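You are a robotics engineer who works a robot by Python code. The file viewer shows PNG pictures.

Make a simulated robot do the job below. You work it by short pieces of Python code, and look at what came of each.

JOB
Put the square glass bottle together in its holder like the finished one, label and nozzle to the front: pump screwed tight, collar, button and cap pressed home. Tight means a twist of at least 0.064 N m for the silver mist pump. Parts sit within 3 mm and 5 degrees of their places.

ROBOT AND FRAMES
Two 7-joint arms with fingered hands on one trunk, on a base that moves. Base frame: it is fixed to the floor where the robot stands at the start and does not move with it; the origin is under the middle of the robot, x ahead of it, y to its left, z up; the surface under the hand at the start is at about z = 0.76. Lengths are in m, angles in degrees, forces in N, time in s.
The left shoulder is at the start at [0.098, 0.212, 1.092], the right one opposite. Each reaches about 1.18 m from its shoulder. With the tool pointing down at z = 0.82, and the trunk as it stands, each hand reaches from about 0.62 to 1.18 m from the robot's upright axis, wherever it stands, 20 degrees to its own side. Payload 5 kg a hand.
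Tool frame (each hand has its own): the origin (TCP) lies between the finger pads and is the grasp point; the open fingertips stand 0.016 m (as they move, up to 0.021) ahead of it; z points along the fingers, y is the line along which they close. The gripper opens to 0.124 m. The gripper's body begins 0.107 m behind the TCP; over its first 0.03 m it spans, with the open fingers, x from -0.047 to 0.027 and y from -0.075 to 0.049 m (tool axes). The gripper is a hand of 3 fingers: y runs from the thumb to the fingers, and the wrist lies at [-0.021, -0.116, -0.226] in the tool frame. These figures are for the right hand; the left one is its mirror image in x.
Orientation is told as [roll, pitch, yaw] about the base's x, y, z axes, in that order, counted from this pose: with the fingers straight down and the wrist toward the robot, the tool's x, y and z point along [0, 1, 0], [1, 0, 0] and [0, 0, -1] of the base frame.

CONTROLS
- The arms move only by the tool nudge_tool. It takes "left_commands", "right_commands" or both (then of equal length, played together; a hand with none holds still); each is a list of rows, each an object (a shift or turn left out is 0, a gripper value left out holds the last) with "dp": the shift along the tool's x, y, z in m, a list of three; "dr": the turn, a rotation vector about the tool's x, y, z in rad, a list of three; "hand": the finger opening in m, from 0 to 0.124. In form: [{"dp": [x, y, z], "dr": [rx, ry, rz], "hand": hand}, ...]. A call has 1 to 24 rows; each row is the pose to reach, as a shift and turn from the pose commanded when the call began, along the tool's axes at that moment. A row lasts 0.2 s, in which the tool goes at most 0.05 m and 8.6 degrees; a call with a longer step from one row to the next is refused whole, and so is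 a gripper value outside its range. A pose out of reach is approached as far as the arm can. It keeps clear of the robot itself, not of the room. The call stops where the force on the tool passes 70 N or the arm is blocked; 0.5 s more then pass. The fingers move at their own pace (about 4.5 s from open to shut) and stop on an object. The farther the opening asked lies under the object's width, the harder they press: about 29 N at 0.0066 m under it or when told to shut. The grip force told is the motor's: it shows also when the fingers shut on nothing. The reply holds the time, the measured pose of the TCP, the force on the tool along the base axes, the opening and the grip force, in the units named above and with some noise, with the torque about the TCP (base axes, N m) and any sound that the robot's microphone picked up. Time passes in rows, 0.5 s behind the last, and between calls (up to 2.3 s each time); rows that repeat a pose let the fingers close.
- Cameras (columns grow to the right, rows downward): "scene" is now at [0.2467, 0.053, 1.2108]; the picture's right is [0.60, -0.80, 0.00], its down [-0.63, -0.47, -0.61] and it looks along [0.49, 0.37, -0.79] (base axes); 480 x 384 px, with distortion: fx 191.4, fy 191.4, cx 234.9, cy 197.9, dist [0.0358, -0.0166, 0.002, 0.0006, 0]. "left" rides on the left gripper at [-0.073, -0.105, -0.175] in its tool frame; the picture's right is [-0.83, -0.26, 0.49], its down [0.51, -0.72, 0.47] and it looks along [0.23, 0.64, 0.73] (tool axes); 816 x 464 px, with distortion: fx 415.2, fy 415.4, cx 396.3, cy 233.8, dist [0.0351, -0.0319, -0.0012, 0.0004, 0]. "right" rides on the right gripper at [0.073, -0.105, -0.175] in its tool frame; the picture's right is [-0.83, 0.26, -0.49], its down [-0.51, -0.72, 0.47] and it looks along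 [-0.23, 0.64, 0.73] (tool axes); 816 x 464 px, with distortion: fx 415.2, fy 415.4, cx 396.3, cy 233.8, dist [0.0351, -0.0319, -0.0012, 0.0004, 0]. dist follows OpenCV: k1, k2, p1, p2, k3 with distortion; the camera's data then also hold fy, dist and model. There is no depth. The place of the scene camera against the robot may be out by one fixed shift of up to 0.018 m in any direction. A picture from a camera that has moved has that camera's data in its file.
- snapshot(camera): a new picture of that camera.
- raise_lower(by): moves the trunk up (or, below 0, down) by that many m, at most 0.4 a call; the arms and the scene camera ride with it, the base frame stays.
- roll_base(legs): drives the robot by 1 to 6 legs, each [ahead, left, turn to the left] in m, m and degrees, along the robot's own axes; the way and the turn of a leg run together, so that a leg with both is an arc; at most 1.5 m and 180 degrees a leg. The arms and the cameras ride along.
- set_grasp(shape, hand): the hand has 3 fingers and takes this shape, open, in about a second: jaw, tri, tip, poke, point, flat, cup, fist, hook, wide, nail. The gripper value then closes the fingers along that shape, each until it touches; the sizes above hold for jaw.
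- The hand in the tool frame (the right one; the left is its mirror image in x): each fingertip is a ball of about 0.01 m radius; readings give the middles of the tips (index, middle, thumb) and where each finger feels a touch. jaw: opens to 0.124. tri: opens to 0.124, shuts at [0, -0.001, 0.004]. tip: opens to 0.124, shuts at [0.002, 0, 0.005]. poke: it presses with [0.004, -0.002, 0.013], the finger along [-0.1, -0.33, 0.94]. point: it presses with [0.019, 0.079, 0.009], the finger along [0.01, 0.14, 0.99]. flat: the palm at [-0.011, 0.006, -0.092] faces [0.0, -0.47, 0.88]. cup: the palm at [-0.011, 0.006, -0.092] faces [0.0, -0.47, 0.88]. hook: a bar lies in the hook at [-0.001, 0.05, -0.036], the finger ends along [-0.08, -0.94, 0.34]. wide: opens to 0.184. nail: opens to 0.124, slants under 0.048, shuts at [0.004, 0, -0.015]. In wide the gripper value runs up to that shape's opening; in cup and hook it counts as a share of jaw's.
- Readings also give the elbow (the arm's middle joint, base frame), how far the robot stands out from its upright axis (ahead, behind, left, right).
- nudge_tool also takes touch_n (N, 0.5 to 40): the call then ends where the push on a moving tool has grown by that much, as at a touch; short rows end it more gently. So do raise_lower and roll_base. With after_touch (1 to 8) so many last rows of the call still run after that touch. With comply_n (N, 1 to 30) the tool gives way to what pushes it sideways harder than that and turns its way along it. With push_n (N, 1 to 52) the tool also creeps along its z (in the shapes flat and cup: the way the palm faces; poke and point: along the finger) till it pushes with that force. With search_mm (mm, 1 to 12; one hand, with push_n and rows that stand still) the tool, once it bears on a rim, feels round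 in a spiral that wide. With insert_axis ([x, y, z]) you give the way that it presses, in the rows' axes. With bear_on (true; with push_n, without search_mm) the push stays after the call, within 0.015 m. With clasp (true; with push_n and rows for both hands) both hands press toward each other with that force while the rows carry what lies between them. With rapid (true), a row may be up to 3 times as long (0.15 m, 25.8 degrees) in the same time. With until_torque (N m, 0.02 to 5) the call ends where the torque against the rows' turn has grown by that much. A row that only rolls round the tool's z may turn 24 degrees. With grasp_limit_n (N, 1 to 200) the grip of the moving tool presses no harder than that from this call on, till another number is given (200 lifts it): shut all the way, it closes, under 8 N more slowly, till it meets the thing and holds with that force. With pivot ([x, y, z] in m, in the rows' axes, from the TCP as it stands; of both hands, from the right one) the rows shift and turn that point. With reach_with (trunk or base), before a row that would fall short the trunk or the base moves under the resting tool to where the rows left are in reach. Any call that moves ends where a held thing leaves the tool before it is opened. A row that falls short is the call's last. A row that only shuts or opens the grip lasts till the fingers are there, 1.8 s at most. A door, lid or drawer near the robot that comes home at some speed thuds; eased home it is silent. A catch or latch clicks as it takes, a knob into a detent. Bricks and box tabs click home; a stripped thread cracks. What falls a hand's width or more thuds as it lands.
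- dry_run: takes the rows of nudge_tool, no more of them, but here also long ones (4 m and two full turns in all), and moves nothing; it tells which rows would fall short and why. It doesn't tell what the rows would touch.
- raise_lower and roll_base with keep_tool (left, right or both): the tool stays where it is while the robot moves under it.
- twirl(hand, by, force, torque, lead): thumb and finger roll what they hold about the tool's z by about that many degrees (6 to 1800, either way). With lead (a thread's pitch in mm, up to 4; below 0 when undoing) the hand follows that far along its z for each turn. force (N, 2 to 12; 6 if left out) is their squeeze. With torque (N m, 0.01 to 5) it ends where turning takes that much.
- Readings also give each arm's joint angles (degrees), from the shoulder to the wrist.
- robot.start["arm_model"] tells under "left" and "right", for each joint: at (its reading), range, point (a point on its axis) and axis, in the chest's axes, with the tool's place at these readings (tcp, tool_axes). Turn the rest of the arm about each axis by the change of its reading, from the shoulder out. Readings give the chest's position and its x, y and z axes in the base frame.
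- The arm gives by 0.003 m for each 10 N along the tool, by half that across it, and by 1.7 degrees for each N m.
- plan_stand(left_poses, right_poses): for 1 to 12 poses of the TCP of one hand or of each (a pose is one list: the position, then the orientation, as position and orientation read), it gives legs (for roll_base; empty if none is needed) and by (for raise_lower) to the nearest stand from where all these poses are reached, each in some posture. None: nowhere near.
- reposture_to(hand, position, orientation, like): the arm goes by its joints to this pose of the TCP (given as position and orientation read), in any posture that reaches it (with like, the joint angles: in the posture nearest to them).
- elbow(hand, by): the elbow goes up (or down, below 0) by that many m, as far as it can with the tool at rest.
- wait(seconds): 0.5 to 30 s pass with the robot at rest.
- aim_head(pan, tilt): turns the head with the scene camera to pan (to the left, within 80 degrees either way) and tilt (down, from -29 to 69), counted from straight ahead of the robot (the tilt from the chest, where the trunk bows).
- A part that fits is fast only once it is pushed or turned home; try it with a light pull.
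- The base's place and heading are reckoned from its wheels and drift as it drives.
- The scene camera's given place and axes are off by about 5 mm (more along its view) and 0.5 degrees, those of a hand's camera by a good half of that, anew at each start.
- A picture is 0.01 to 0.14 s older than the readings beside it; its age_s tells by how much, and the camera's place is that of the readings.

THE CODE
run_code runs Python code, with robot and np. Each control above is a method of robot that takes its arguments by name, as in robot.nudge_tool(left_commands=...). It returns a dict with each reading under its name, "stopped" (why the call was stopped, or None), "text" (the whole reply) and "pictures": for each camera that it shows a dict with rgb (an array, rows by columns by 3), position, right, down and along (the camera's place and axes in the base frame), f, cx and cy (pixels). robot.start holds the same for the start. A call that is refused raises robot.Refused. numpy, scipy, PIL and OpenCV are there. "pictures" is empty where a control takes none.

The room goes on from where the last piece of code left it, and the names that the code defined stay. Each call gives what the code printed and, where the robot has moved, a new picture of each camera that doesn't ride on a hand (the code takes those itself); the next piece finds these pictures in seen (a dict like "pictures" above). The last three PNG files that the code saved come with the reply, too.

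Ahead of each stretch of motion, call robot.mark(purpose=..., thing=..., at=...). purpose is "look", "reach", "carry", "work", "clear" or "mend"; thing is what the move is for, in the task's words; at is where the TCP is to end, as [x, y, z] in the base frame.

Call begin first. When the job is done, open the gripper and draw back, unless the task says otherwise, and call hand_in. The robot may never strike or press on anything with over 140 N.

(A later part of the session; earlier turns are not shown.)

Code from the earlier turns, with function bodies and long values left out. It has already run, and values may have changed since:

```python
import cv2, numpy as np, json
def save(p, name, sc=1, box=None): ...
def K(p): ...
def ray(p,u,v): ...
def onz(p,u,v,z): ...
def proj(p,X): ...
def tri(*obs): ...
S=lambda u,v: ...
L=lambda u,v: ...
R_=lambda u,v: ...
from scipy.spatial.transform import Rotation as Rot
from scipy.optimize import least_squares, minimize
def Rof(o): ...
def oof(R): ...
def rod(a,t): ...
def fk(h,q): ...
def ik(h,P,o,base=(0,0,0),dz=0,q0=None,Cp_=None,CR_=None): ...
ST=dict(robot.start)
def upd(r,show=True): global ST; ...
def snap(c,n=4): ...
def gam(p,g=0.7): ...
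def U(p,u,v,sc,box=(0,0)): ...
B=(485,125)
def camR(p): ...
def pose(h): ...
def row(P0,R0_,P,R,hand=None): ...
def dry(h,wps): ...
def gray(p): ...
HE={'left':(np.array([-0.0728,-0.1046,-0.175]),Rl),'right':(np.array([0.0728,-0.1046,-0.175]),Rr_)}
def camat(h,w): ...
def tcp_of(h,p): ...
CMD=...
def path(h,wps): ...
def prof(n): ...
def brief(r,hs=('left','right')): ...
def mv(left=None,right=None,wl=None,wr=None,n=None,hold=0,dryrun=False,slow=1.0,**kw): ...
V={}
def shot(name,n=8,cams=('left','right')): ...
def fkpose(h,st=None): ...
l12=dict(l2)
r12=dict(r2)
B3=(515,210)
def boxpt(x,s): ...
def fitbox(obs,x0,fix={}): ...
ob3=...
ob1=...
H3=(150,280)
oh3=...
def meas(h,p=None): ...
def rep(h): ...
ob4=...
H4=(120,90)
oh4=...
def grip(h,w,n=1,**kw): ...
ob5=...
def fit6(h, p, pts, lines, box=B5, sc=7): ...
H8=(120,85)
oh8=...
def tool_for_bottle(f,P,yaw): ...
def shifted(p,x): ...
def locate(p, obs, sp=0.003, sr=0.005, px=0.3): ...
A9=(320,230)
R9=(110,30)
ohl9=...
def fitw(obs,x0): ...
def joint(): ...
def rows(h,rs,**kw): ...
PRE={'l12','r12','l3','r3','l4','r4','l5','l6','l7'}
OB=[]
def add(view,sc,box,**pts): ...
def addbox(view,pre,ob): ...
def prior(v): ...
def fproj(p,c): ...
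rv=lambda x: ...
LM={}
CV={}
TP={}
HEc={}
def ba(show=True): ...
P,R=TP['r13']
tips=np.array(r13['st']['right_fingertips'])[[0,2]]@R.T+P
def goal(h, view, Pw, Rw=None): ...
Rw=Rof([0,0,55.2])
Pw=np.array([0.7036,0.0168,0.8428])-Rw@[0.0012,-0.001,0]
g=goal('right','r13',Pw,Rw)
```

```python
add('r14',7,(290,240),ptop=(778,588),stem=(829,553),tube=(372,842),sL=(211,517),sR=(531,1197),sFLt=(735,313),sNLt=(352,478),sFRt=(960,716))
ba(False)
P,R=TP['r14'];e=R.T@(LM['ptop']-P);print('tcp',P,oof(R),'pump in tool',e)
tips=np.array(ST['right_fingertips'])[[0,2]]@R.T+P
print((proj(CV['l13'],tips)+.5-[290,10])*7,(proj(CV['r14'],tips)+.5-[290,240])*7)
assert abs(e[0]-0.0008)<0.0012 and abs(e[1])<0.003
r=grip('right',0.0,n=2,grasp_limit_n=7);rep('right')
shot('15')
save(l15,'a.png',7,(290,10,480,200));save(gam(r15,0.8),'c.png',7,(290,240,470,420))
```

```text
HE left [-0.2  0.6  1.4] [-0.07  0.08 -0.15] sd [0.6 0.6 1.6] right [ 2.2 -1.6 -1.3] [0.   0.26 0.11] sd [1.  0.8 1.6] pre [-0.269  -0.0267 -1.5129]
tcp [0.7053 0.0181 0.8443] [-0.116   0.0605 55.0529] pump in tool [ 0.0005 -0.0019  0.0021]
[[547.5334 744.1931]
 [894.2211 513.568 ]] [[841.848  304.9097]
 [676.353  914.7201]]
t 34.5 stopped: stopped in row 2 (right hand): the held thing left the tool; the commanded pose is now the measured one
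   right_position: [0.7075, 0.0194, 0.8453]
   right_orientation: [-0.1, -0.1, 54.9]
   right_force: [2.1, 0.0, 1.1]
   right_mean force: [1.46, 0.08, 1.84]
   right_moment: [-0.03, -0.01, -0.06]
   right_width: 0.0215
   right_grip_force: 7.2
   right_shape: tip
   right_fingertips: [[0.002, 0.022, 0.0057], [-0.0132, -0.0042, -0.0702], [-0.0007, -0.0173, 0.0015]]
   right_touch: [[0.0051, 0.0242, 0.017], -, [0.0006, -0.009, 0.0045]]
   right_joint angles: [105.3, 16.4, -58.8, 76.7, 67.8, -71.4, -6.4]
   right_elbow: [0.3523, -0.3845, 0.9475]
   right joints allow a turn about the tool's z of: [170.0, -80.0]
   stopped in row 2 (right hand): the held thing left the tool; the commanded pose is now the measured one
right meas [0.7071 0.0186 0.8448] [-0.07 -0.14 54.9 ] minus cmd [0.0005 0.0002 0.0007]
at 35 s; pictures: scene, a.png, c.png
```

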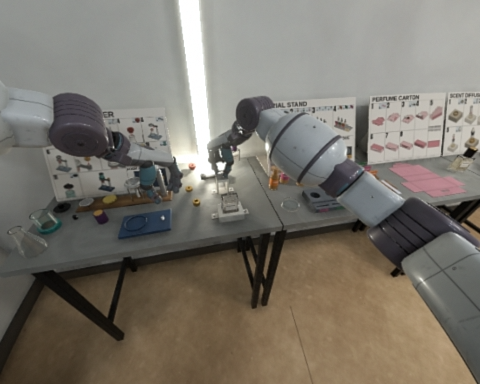

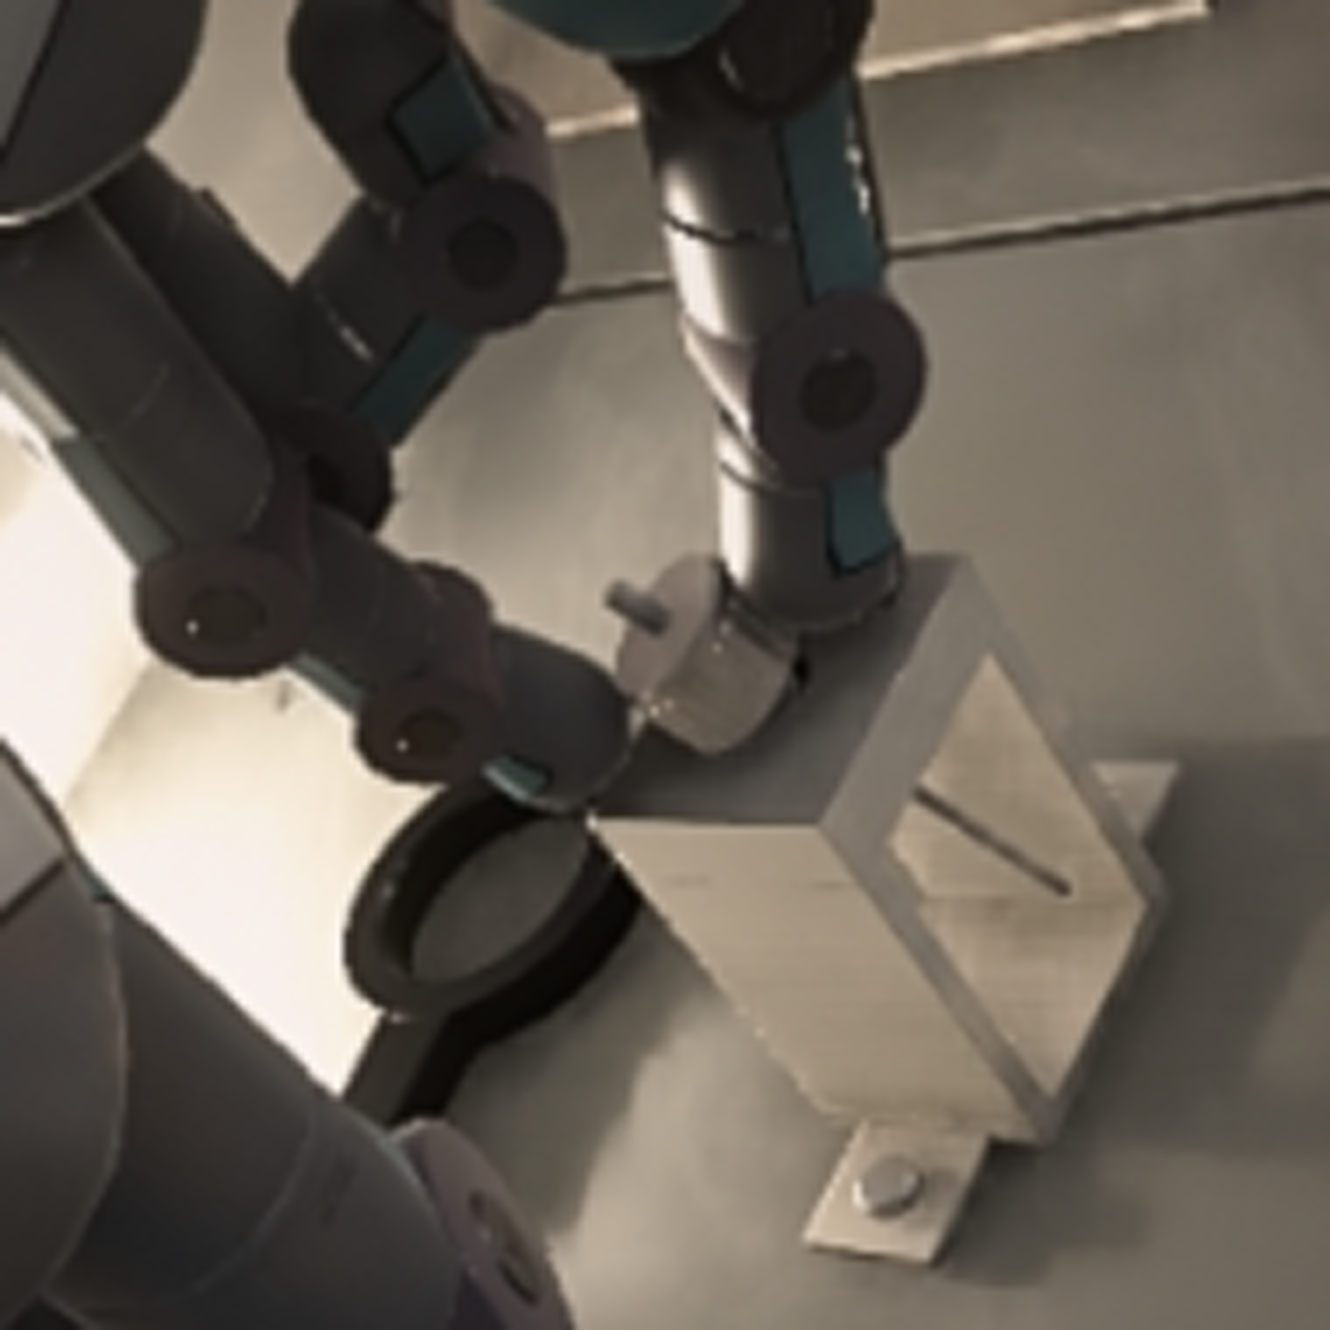

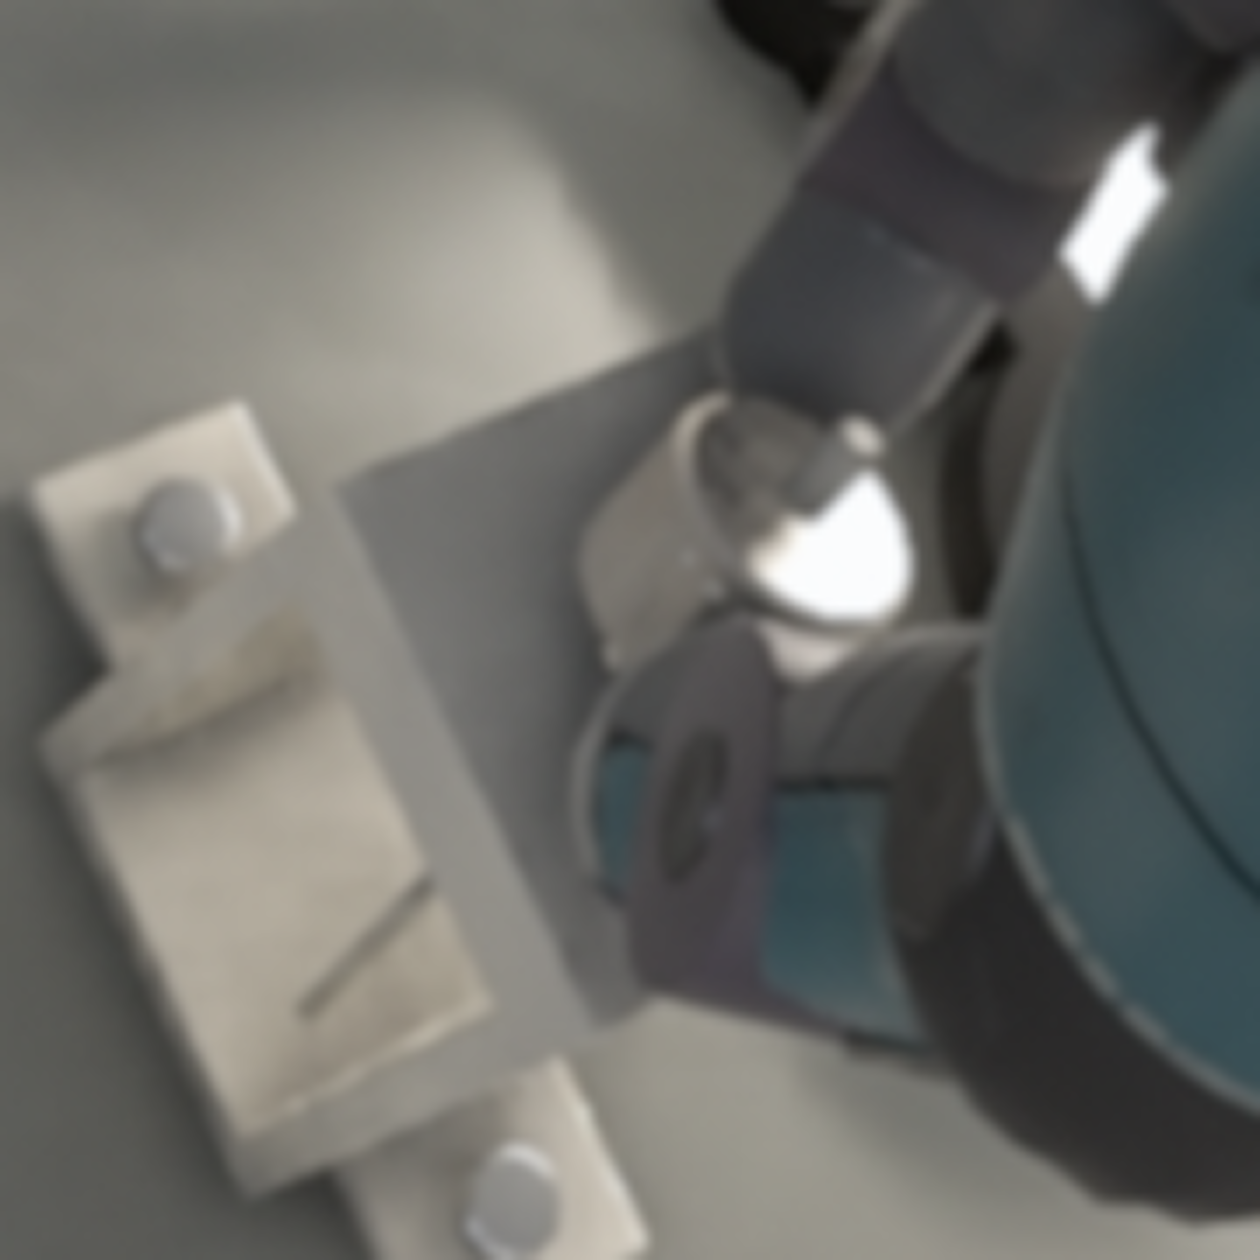

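```python
robot.mark(purpose='mend',thing='silver mist pump',at=[0.706,0.016,0.83])
CMD['right']=(meas('right')[0],CMD['right'][1])
P=CMD['right'][0]
r=mv(right=[P[0]-0.001,P[1]-0.0005,P[2]+0.004,*oof(CMD['right'][1])],wr=0.034,n=2)
r=upd(robot.set_grasp(shape='nail',hand='right'),False);brief(r,('right',))
shot('16')
save(l16,'a.png',5,(250,0,520,220));save(gam(r16,0.8),'c.png',7,(290,240,470,420))
```

```text
t 35.5 stopped: None
   right_position: [0.7045, 0.0171, 0.8482]
   right_orientation: [-0.1, -0.1, 55.1]
   right_force: [0.3, 0.7, 0.4]
   right_moment: [0.0, -0.01, 0.01]
   right_width: 0.0275
   right_grip_force: 0.1
   right_shape: tip
   right_fingertips: [[0.0012, 0.0269, 0.0055], [-0.0137, -0.0054, -0.066], [-0.0003, -0.0231, 0.0034]]
   right_joint angles: [105.5, 16.5, -58.6, 77.1, 67.9, -71.8, -6.3]
   right_elbow: [0.3508, -0.3867, 0.9468]
   right joints allow a turn about the tool's z of: [170.0, -80.0]
t 36.4 stopped: None
   right_position: [0.7046, 0.0172, 0.8483]
   right_orientation: [-0.1, -0.1, 55.1]
   right_force: [0.8, -0.1, -0.3]
   right_moment: [-0.02, 0.0, 0.0]
   right_width: 0.1168
   right_grip_force: 0.0
   right_shape: nail
   right_fingertips: [[0.0003, 0.0688, 0.0037], [-0.0134, -0.0035, -0.0571], [0.0, -0.0715, 0.0016]]
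   right_joint angles: [105.5, 16.5, -58.6, 77.0, 68.0, -71.8, -6.3]
   right_elbow: [0.3508, -0.3867, 0.9468]
at 36 s; pictures: scene, a.png, c.png
```

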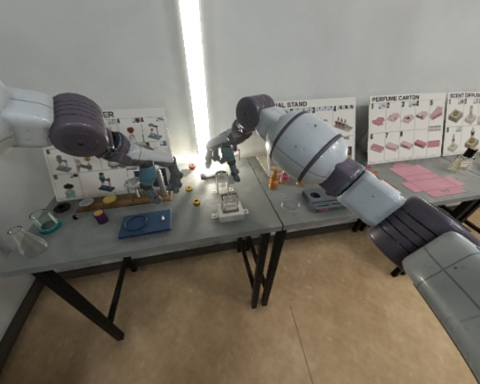

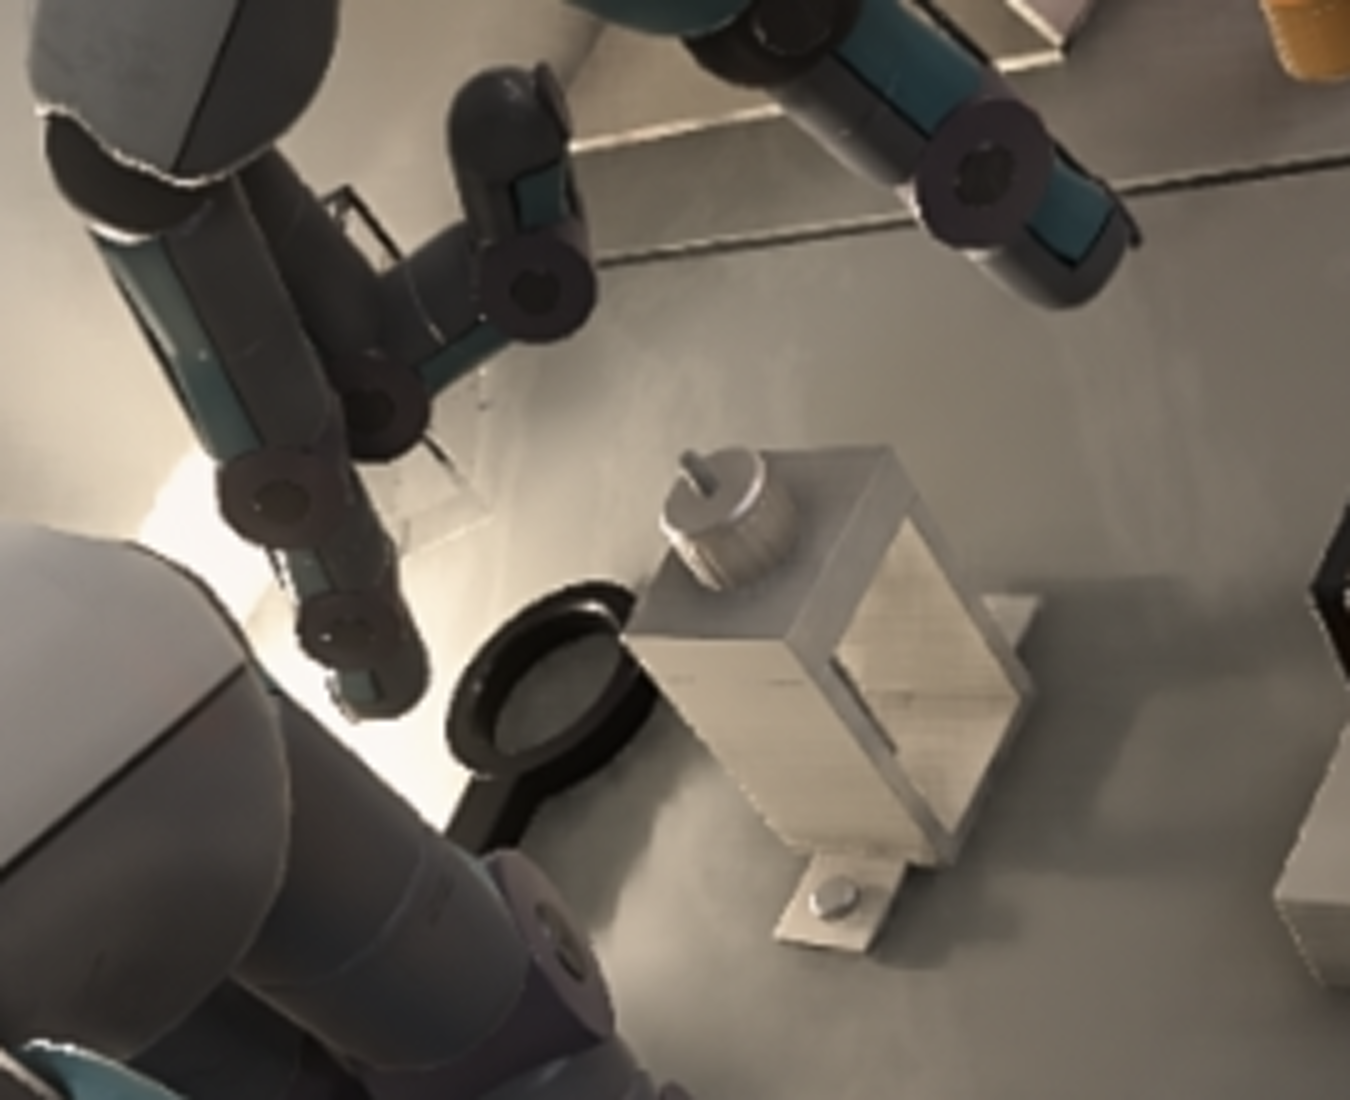

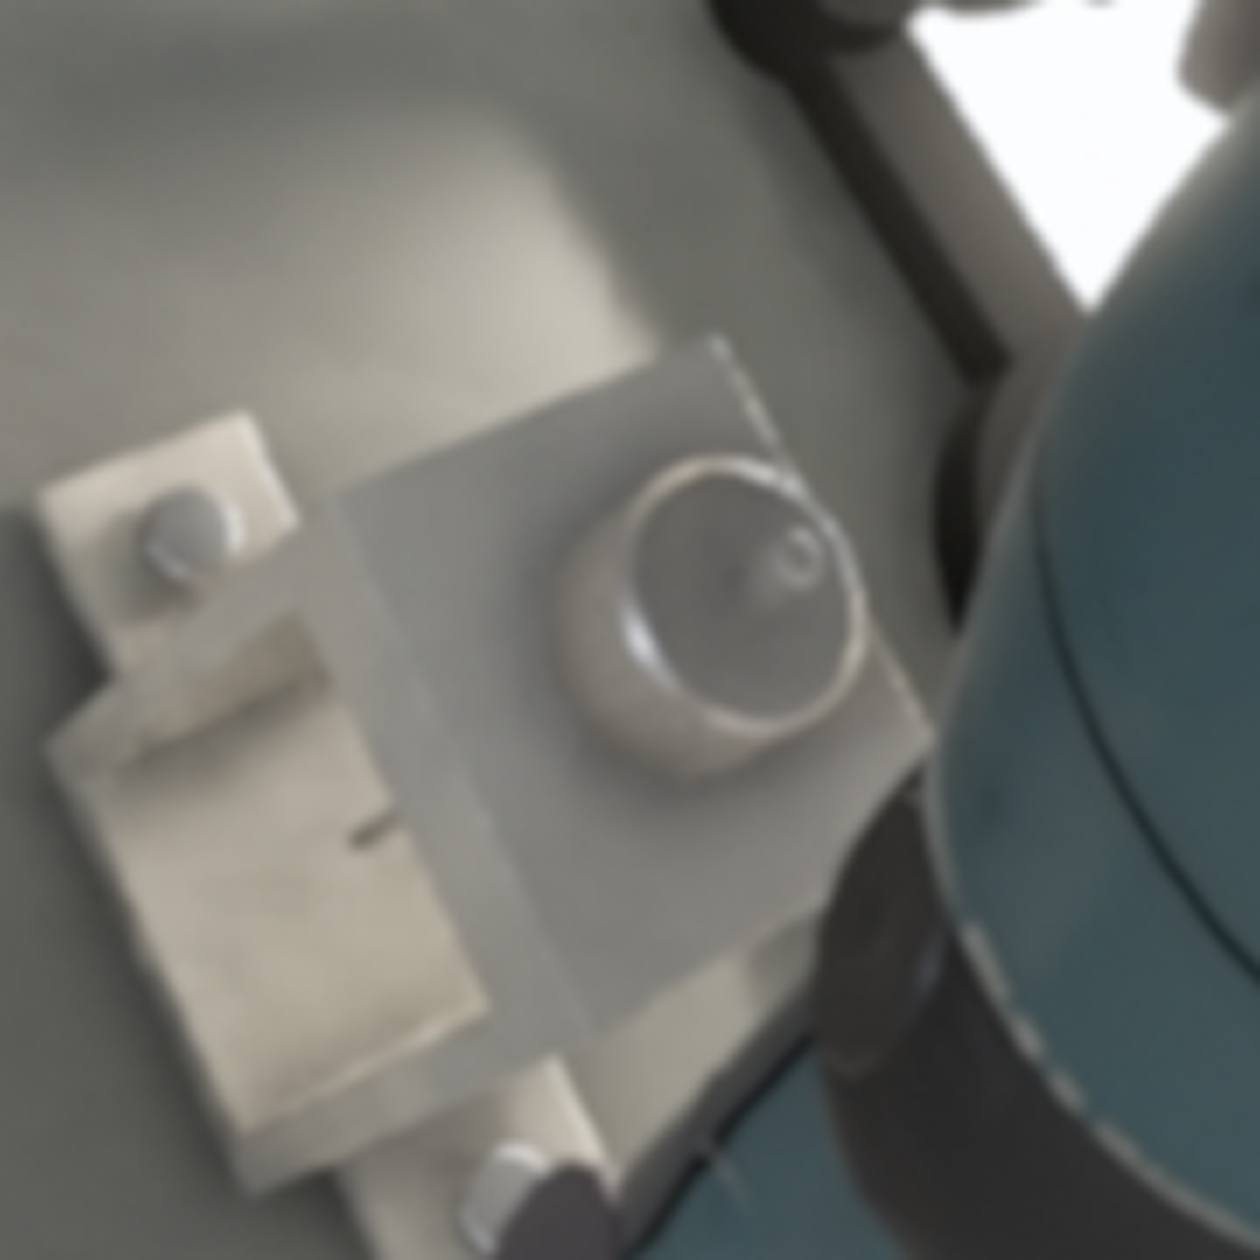

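```python
r=grip('right',0.031,n=2);rep('right')
shot('17')
save(l17,'a.png',7,(290,10,480,200));save(gam(r17,0.8),'c.png',7,(290,240,470,420))
```

```text
t 39.2 stopped: None
   right_position: [0.7046, 0.0171, 0.8482]
   right_orientation: [-0.1, -0.1, 55.1]
   right_force: [0.9, -0.6, -0.7]
   right_mean force: [0.17, 0.1, 0.04]
   right_moment: [-0.02, -0.02, -0.01]
   right_width: 0.031
   right_grip_force: 0.1
   right_shape: nail
   right_fingertips: [[0.0049, 0.024, -0.0151], [-0.0134, -0.0035, -0.0571], [0.0032, -0.0252, -0.0166]]
   right_joint angles: [105.5, 16.5, -58.6, 77.0, 68.0, -71.8, -6.3]
   right_elbow: [0.3508, -0.3867, 0.9468]
   right joints allow a turn about the tool's z of: [170.0, -80.0]
right meas [0.7049 0.0174 0.8485] [-0.1  -0.12 55.02] minus cmd [-0.0012 -0.0007 -0.0004]
at 39 s; pictures: scene, a.png, c.png
```

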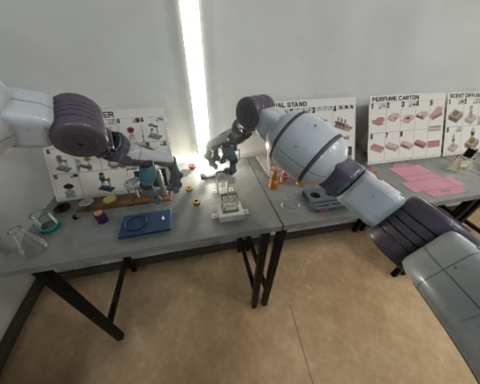

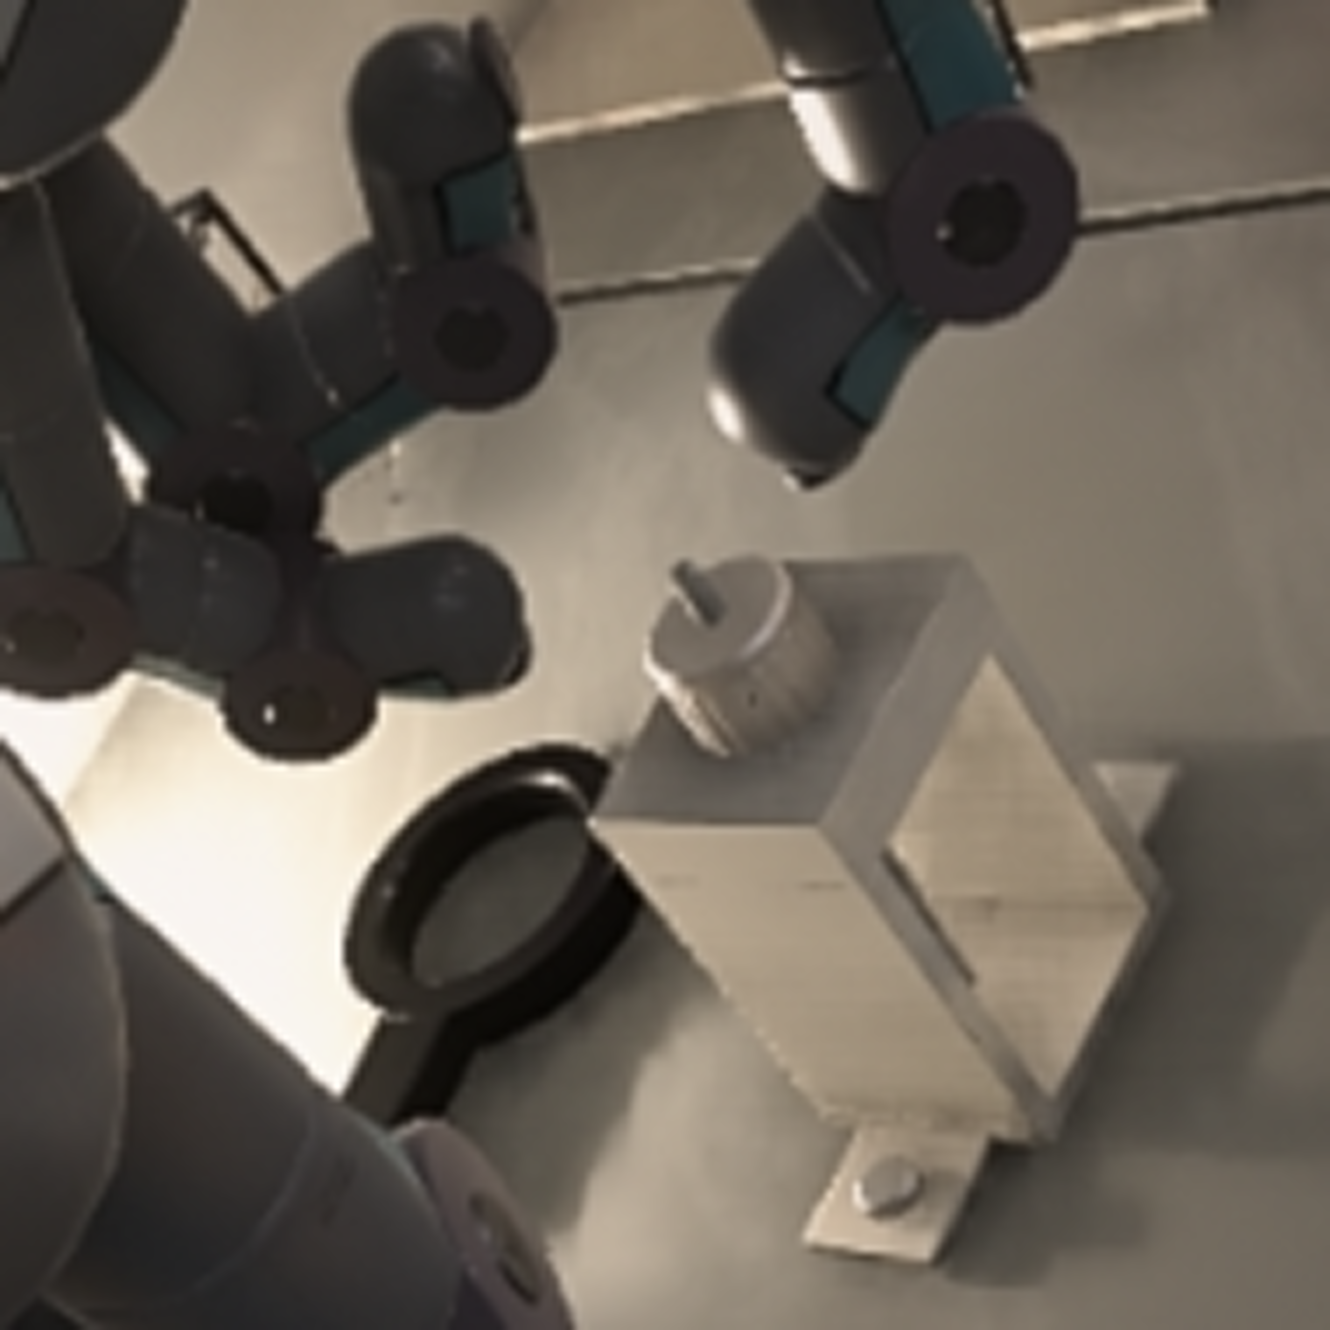

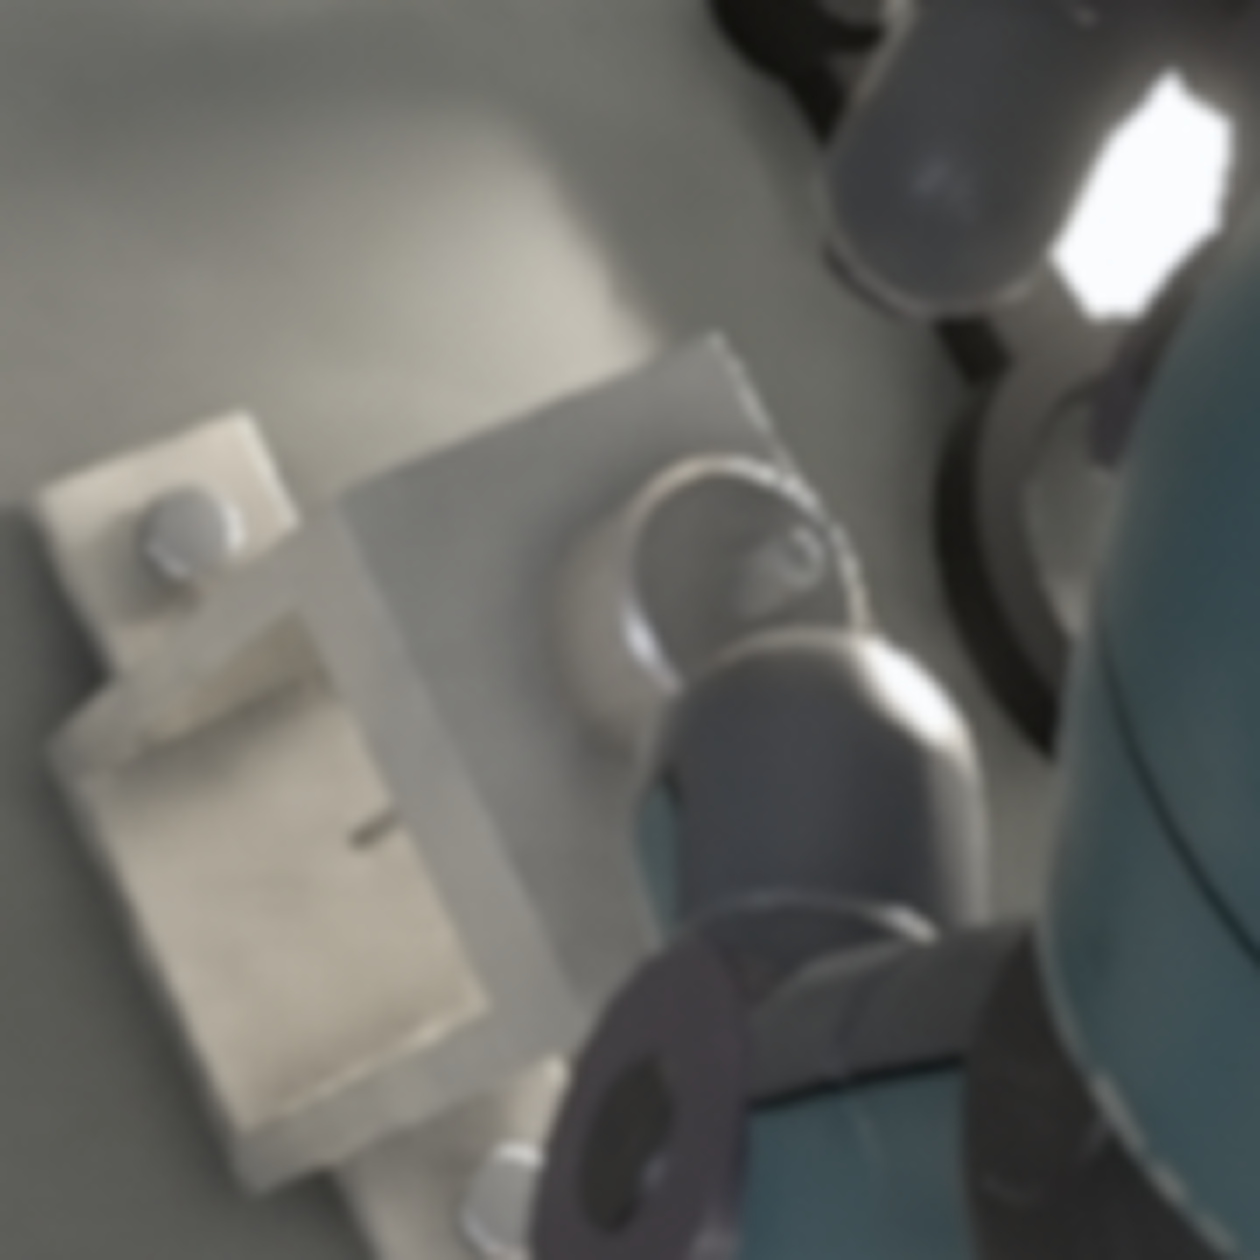

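```python
add('r16',7,(290,240),ptop2=(745,595),stem2=(799,557),tube2=(355,842),sL=(191,530),sFLt=(720,331),sNLt=(333,493),sFRt=(937,735))
add('l17',7,(290,10),ptop2=(714,616),stem2=(680,571),tube2=(972,983),sL=(888,1182),sFLt=(588,821),sNLt=(821,829),sNRt=(964,556))
ba(False)
P,R=TP['r16'];print(P,LM['ptop2'],LM['stem2'],LM['tube2'],R.T@(LM['ptop2']-P))
c=(LM['ptop2']+LM['stem2'])/2
Rw=Rof([0,0,55.1])
Pw=np.array([c[0],c[1],0.8215])-Rw@[0.004,-0.0005,0]
g=goal('right','r16',Pw,Rw);print(Pw,np.round(g,4))
r=mv(right=[[g[0],g[1],g[2]+0.015,*g[3:]],g],n=8,touch_n=2.5);rep('right')
shot('18')
save(l18,'a.png',7,(290,10,480,200));save(gam(r18,0.8),'c.png',7,(290,210,470,390))
```

```text
HE left [-0.2  0.6  1.4] [-0.07  0.09 -0.14] sd [0.6 0.6 1.6] right [ 2.2 -1.4 -1.3] [0.02 0.26 0.09] sd [0.9 0.7 1.6] pre [-0.3539  0.1093 -1.788 ]
[0.705  0.0177 0.8486] [0.7036 0.0176 0.8423] [0.7037 0.0178 0.8503] [0.7035 0.0177 0.7683] [ 0.001  -0.0009  0.0064]
[0.7073 0.0158 0.8215] [ 0.7082  0.0162  0.8217  0.2142  0.1575 55.0008]
t 41.7 stopped: stopped in row 8 (right hand): the force on the tool changed by as much as was asked; the commanded pose now lies on the row's line, as far along as the tool got
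   right_position: [0.707, 0.0154, 0.8239]
   right_orientation: [0.0, -0.1, 55.1]
   right_force: [-0.9, -0.8, 1.9]
   right_moment: [0.05, -0.03, 0.03]
   right_width: 0.0312
   right_grip_force: 0.1
   right_shape: nail
   right_fingertips: [[0.0049, 0.024, -0.0151], [-0.0134, -0.0035, -0.0554], [0.0032, -0.0252, -0.0166]]
   right_touch: [[0.0093, 0.0202, -0.0043], -, -]
   right_joint angles: [103.8, 16.6, -58.8, 76.5, 67.2, -70.3, -7.4]
   right_elbow: [0.3471, -0.3878, 0.934]
   right joints allow a turn about the tool's z of: [170.0, -80.0]
   stopped in row 8 (right hand): the force on the tool changed by as much as was asked; the commanded pose now lies on the row's line, as far along as the tool got
right meas [0.7068 0.0155 0.824 ] [ 0.01 -0.13 55.06] minus cmd [-0.0002  0.0001  0.0001]
at 42 s; pictures: scene, a.png, c.png
```

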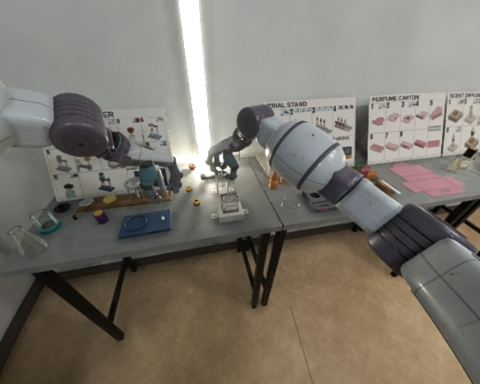

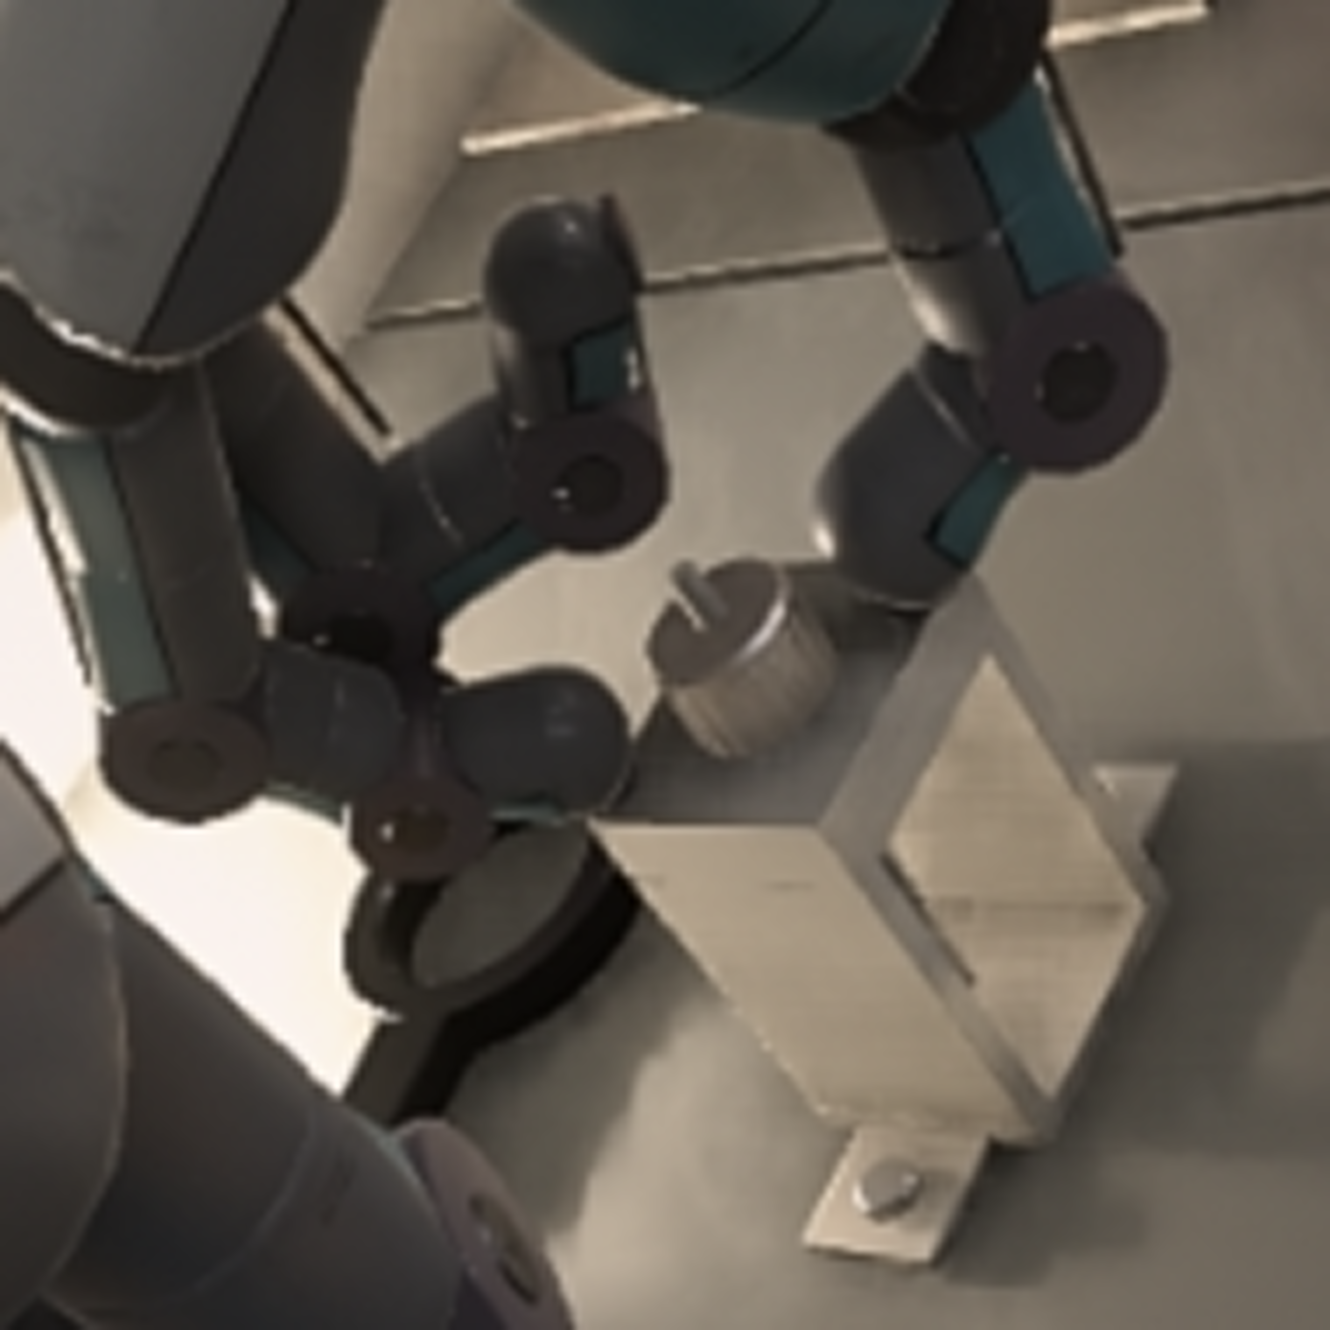

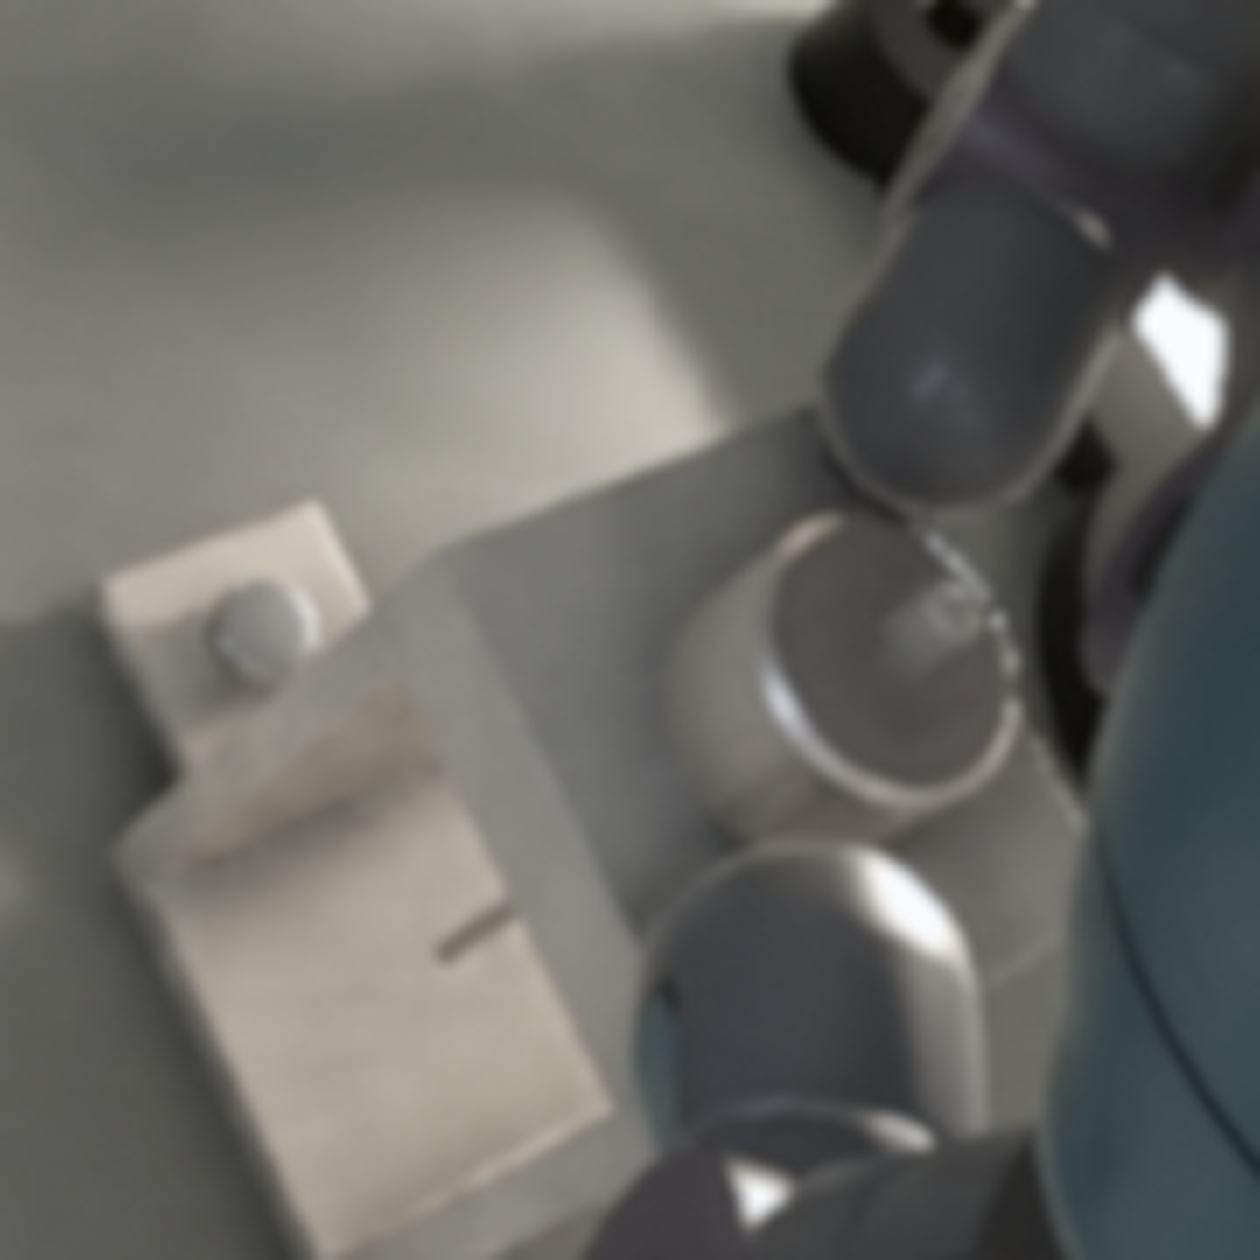

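```python
def tilt_row(th,piv):
    piv=np.array(piv);return {'dp':list(map(float,piv-rv([th,0,0])@piv)),'dr':[th,0,0]}
t_=tilt_row(-0.033,[0.004,0.016,-0.004])
r=rows('right',[t_]+[dict(t_,hand=0.0)]*5,push_n=2.5,grasp_limit_n=5)
shot('19')
save(l19,'a.png',7,(290,10,480,200));save(gam(r19,0.8),'c.png',7,(290,210,470,390))
```

```text
t 44.2 stopped: None
   right_position: [0.7076, 0.0163, 0.8212]
   right_orientation: [-0.1, -1.7, 55.0]
   right_force: [0.3, 0.4, 1.4]
   right_mean force: [0.28, 0.12, 2.51]
   right_moment: [-0.01, -0.03, -0.01]
   right_width: 0.0158
   right_grip_force: 5.2
   right_shape: nail
   right_fingertips: [[0.0049, 0.0163, -0.0145], [-0.0132, -0.0036, -0.0692], [0.0029, -0.021, -0.0176]]
   right_touch: [[0.0054, 0.0095, -0.0124], -, [0.0028, -0.0125, -0.016]]
   right_joint angles: [102.9, 17.1, -58.2, 77.4, 66.9, -68.8, -7.5]
   right_elbow: [0.3451, -0.3902, 0.9265]
   right joints allow a turn about the tool's z of: [170.0, -80.0]
right meas [0.7074 0.0159 0.8217] [-0.06 -1.76 54.99] minus cmd [0. 0. 0.]
at 44 s; pictures: scene, a.png, c.png
```

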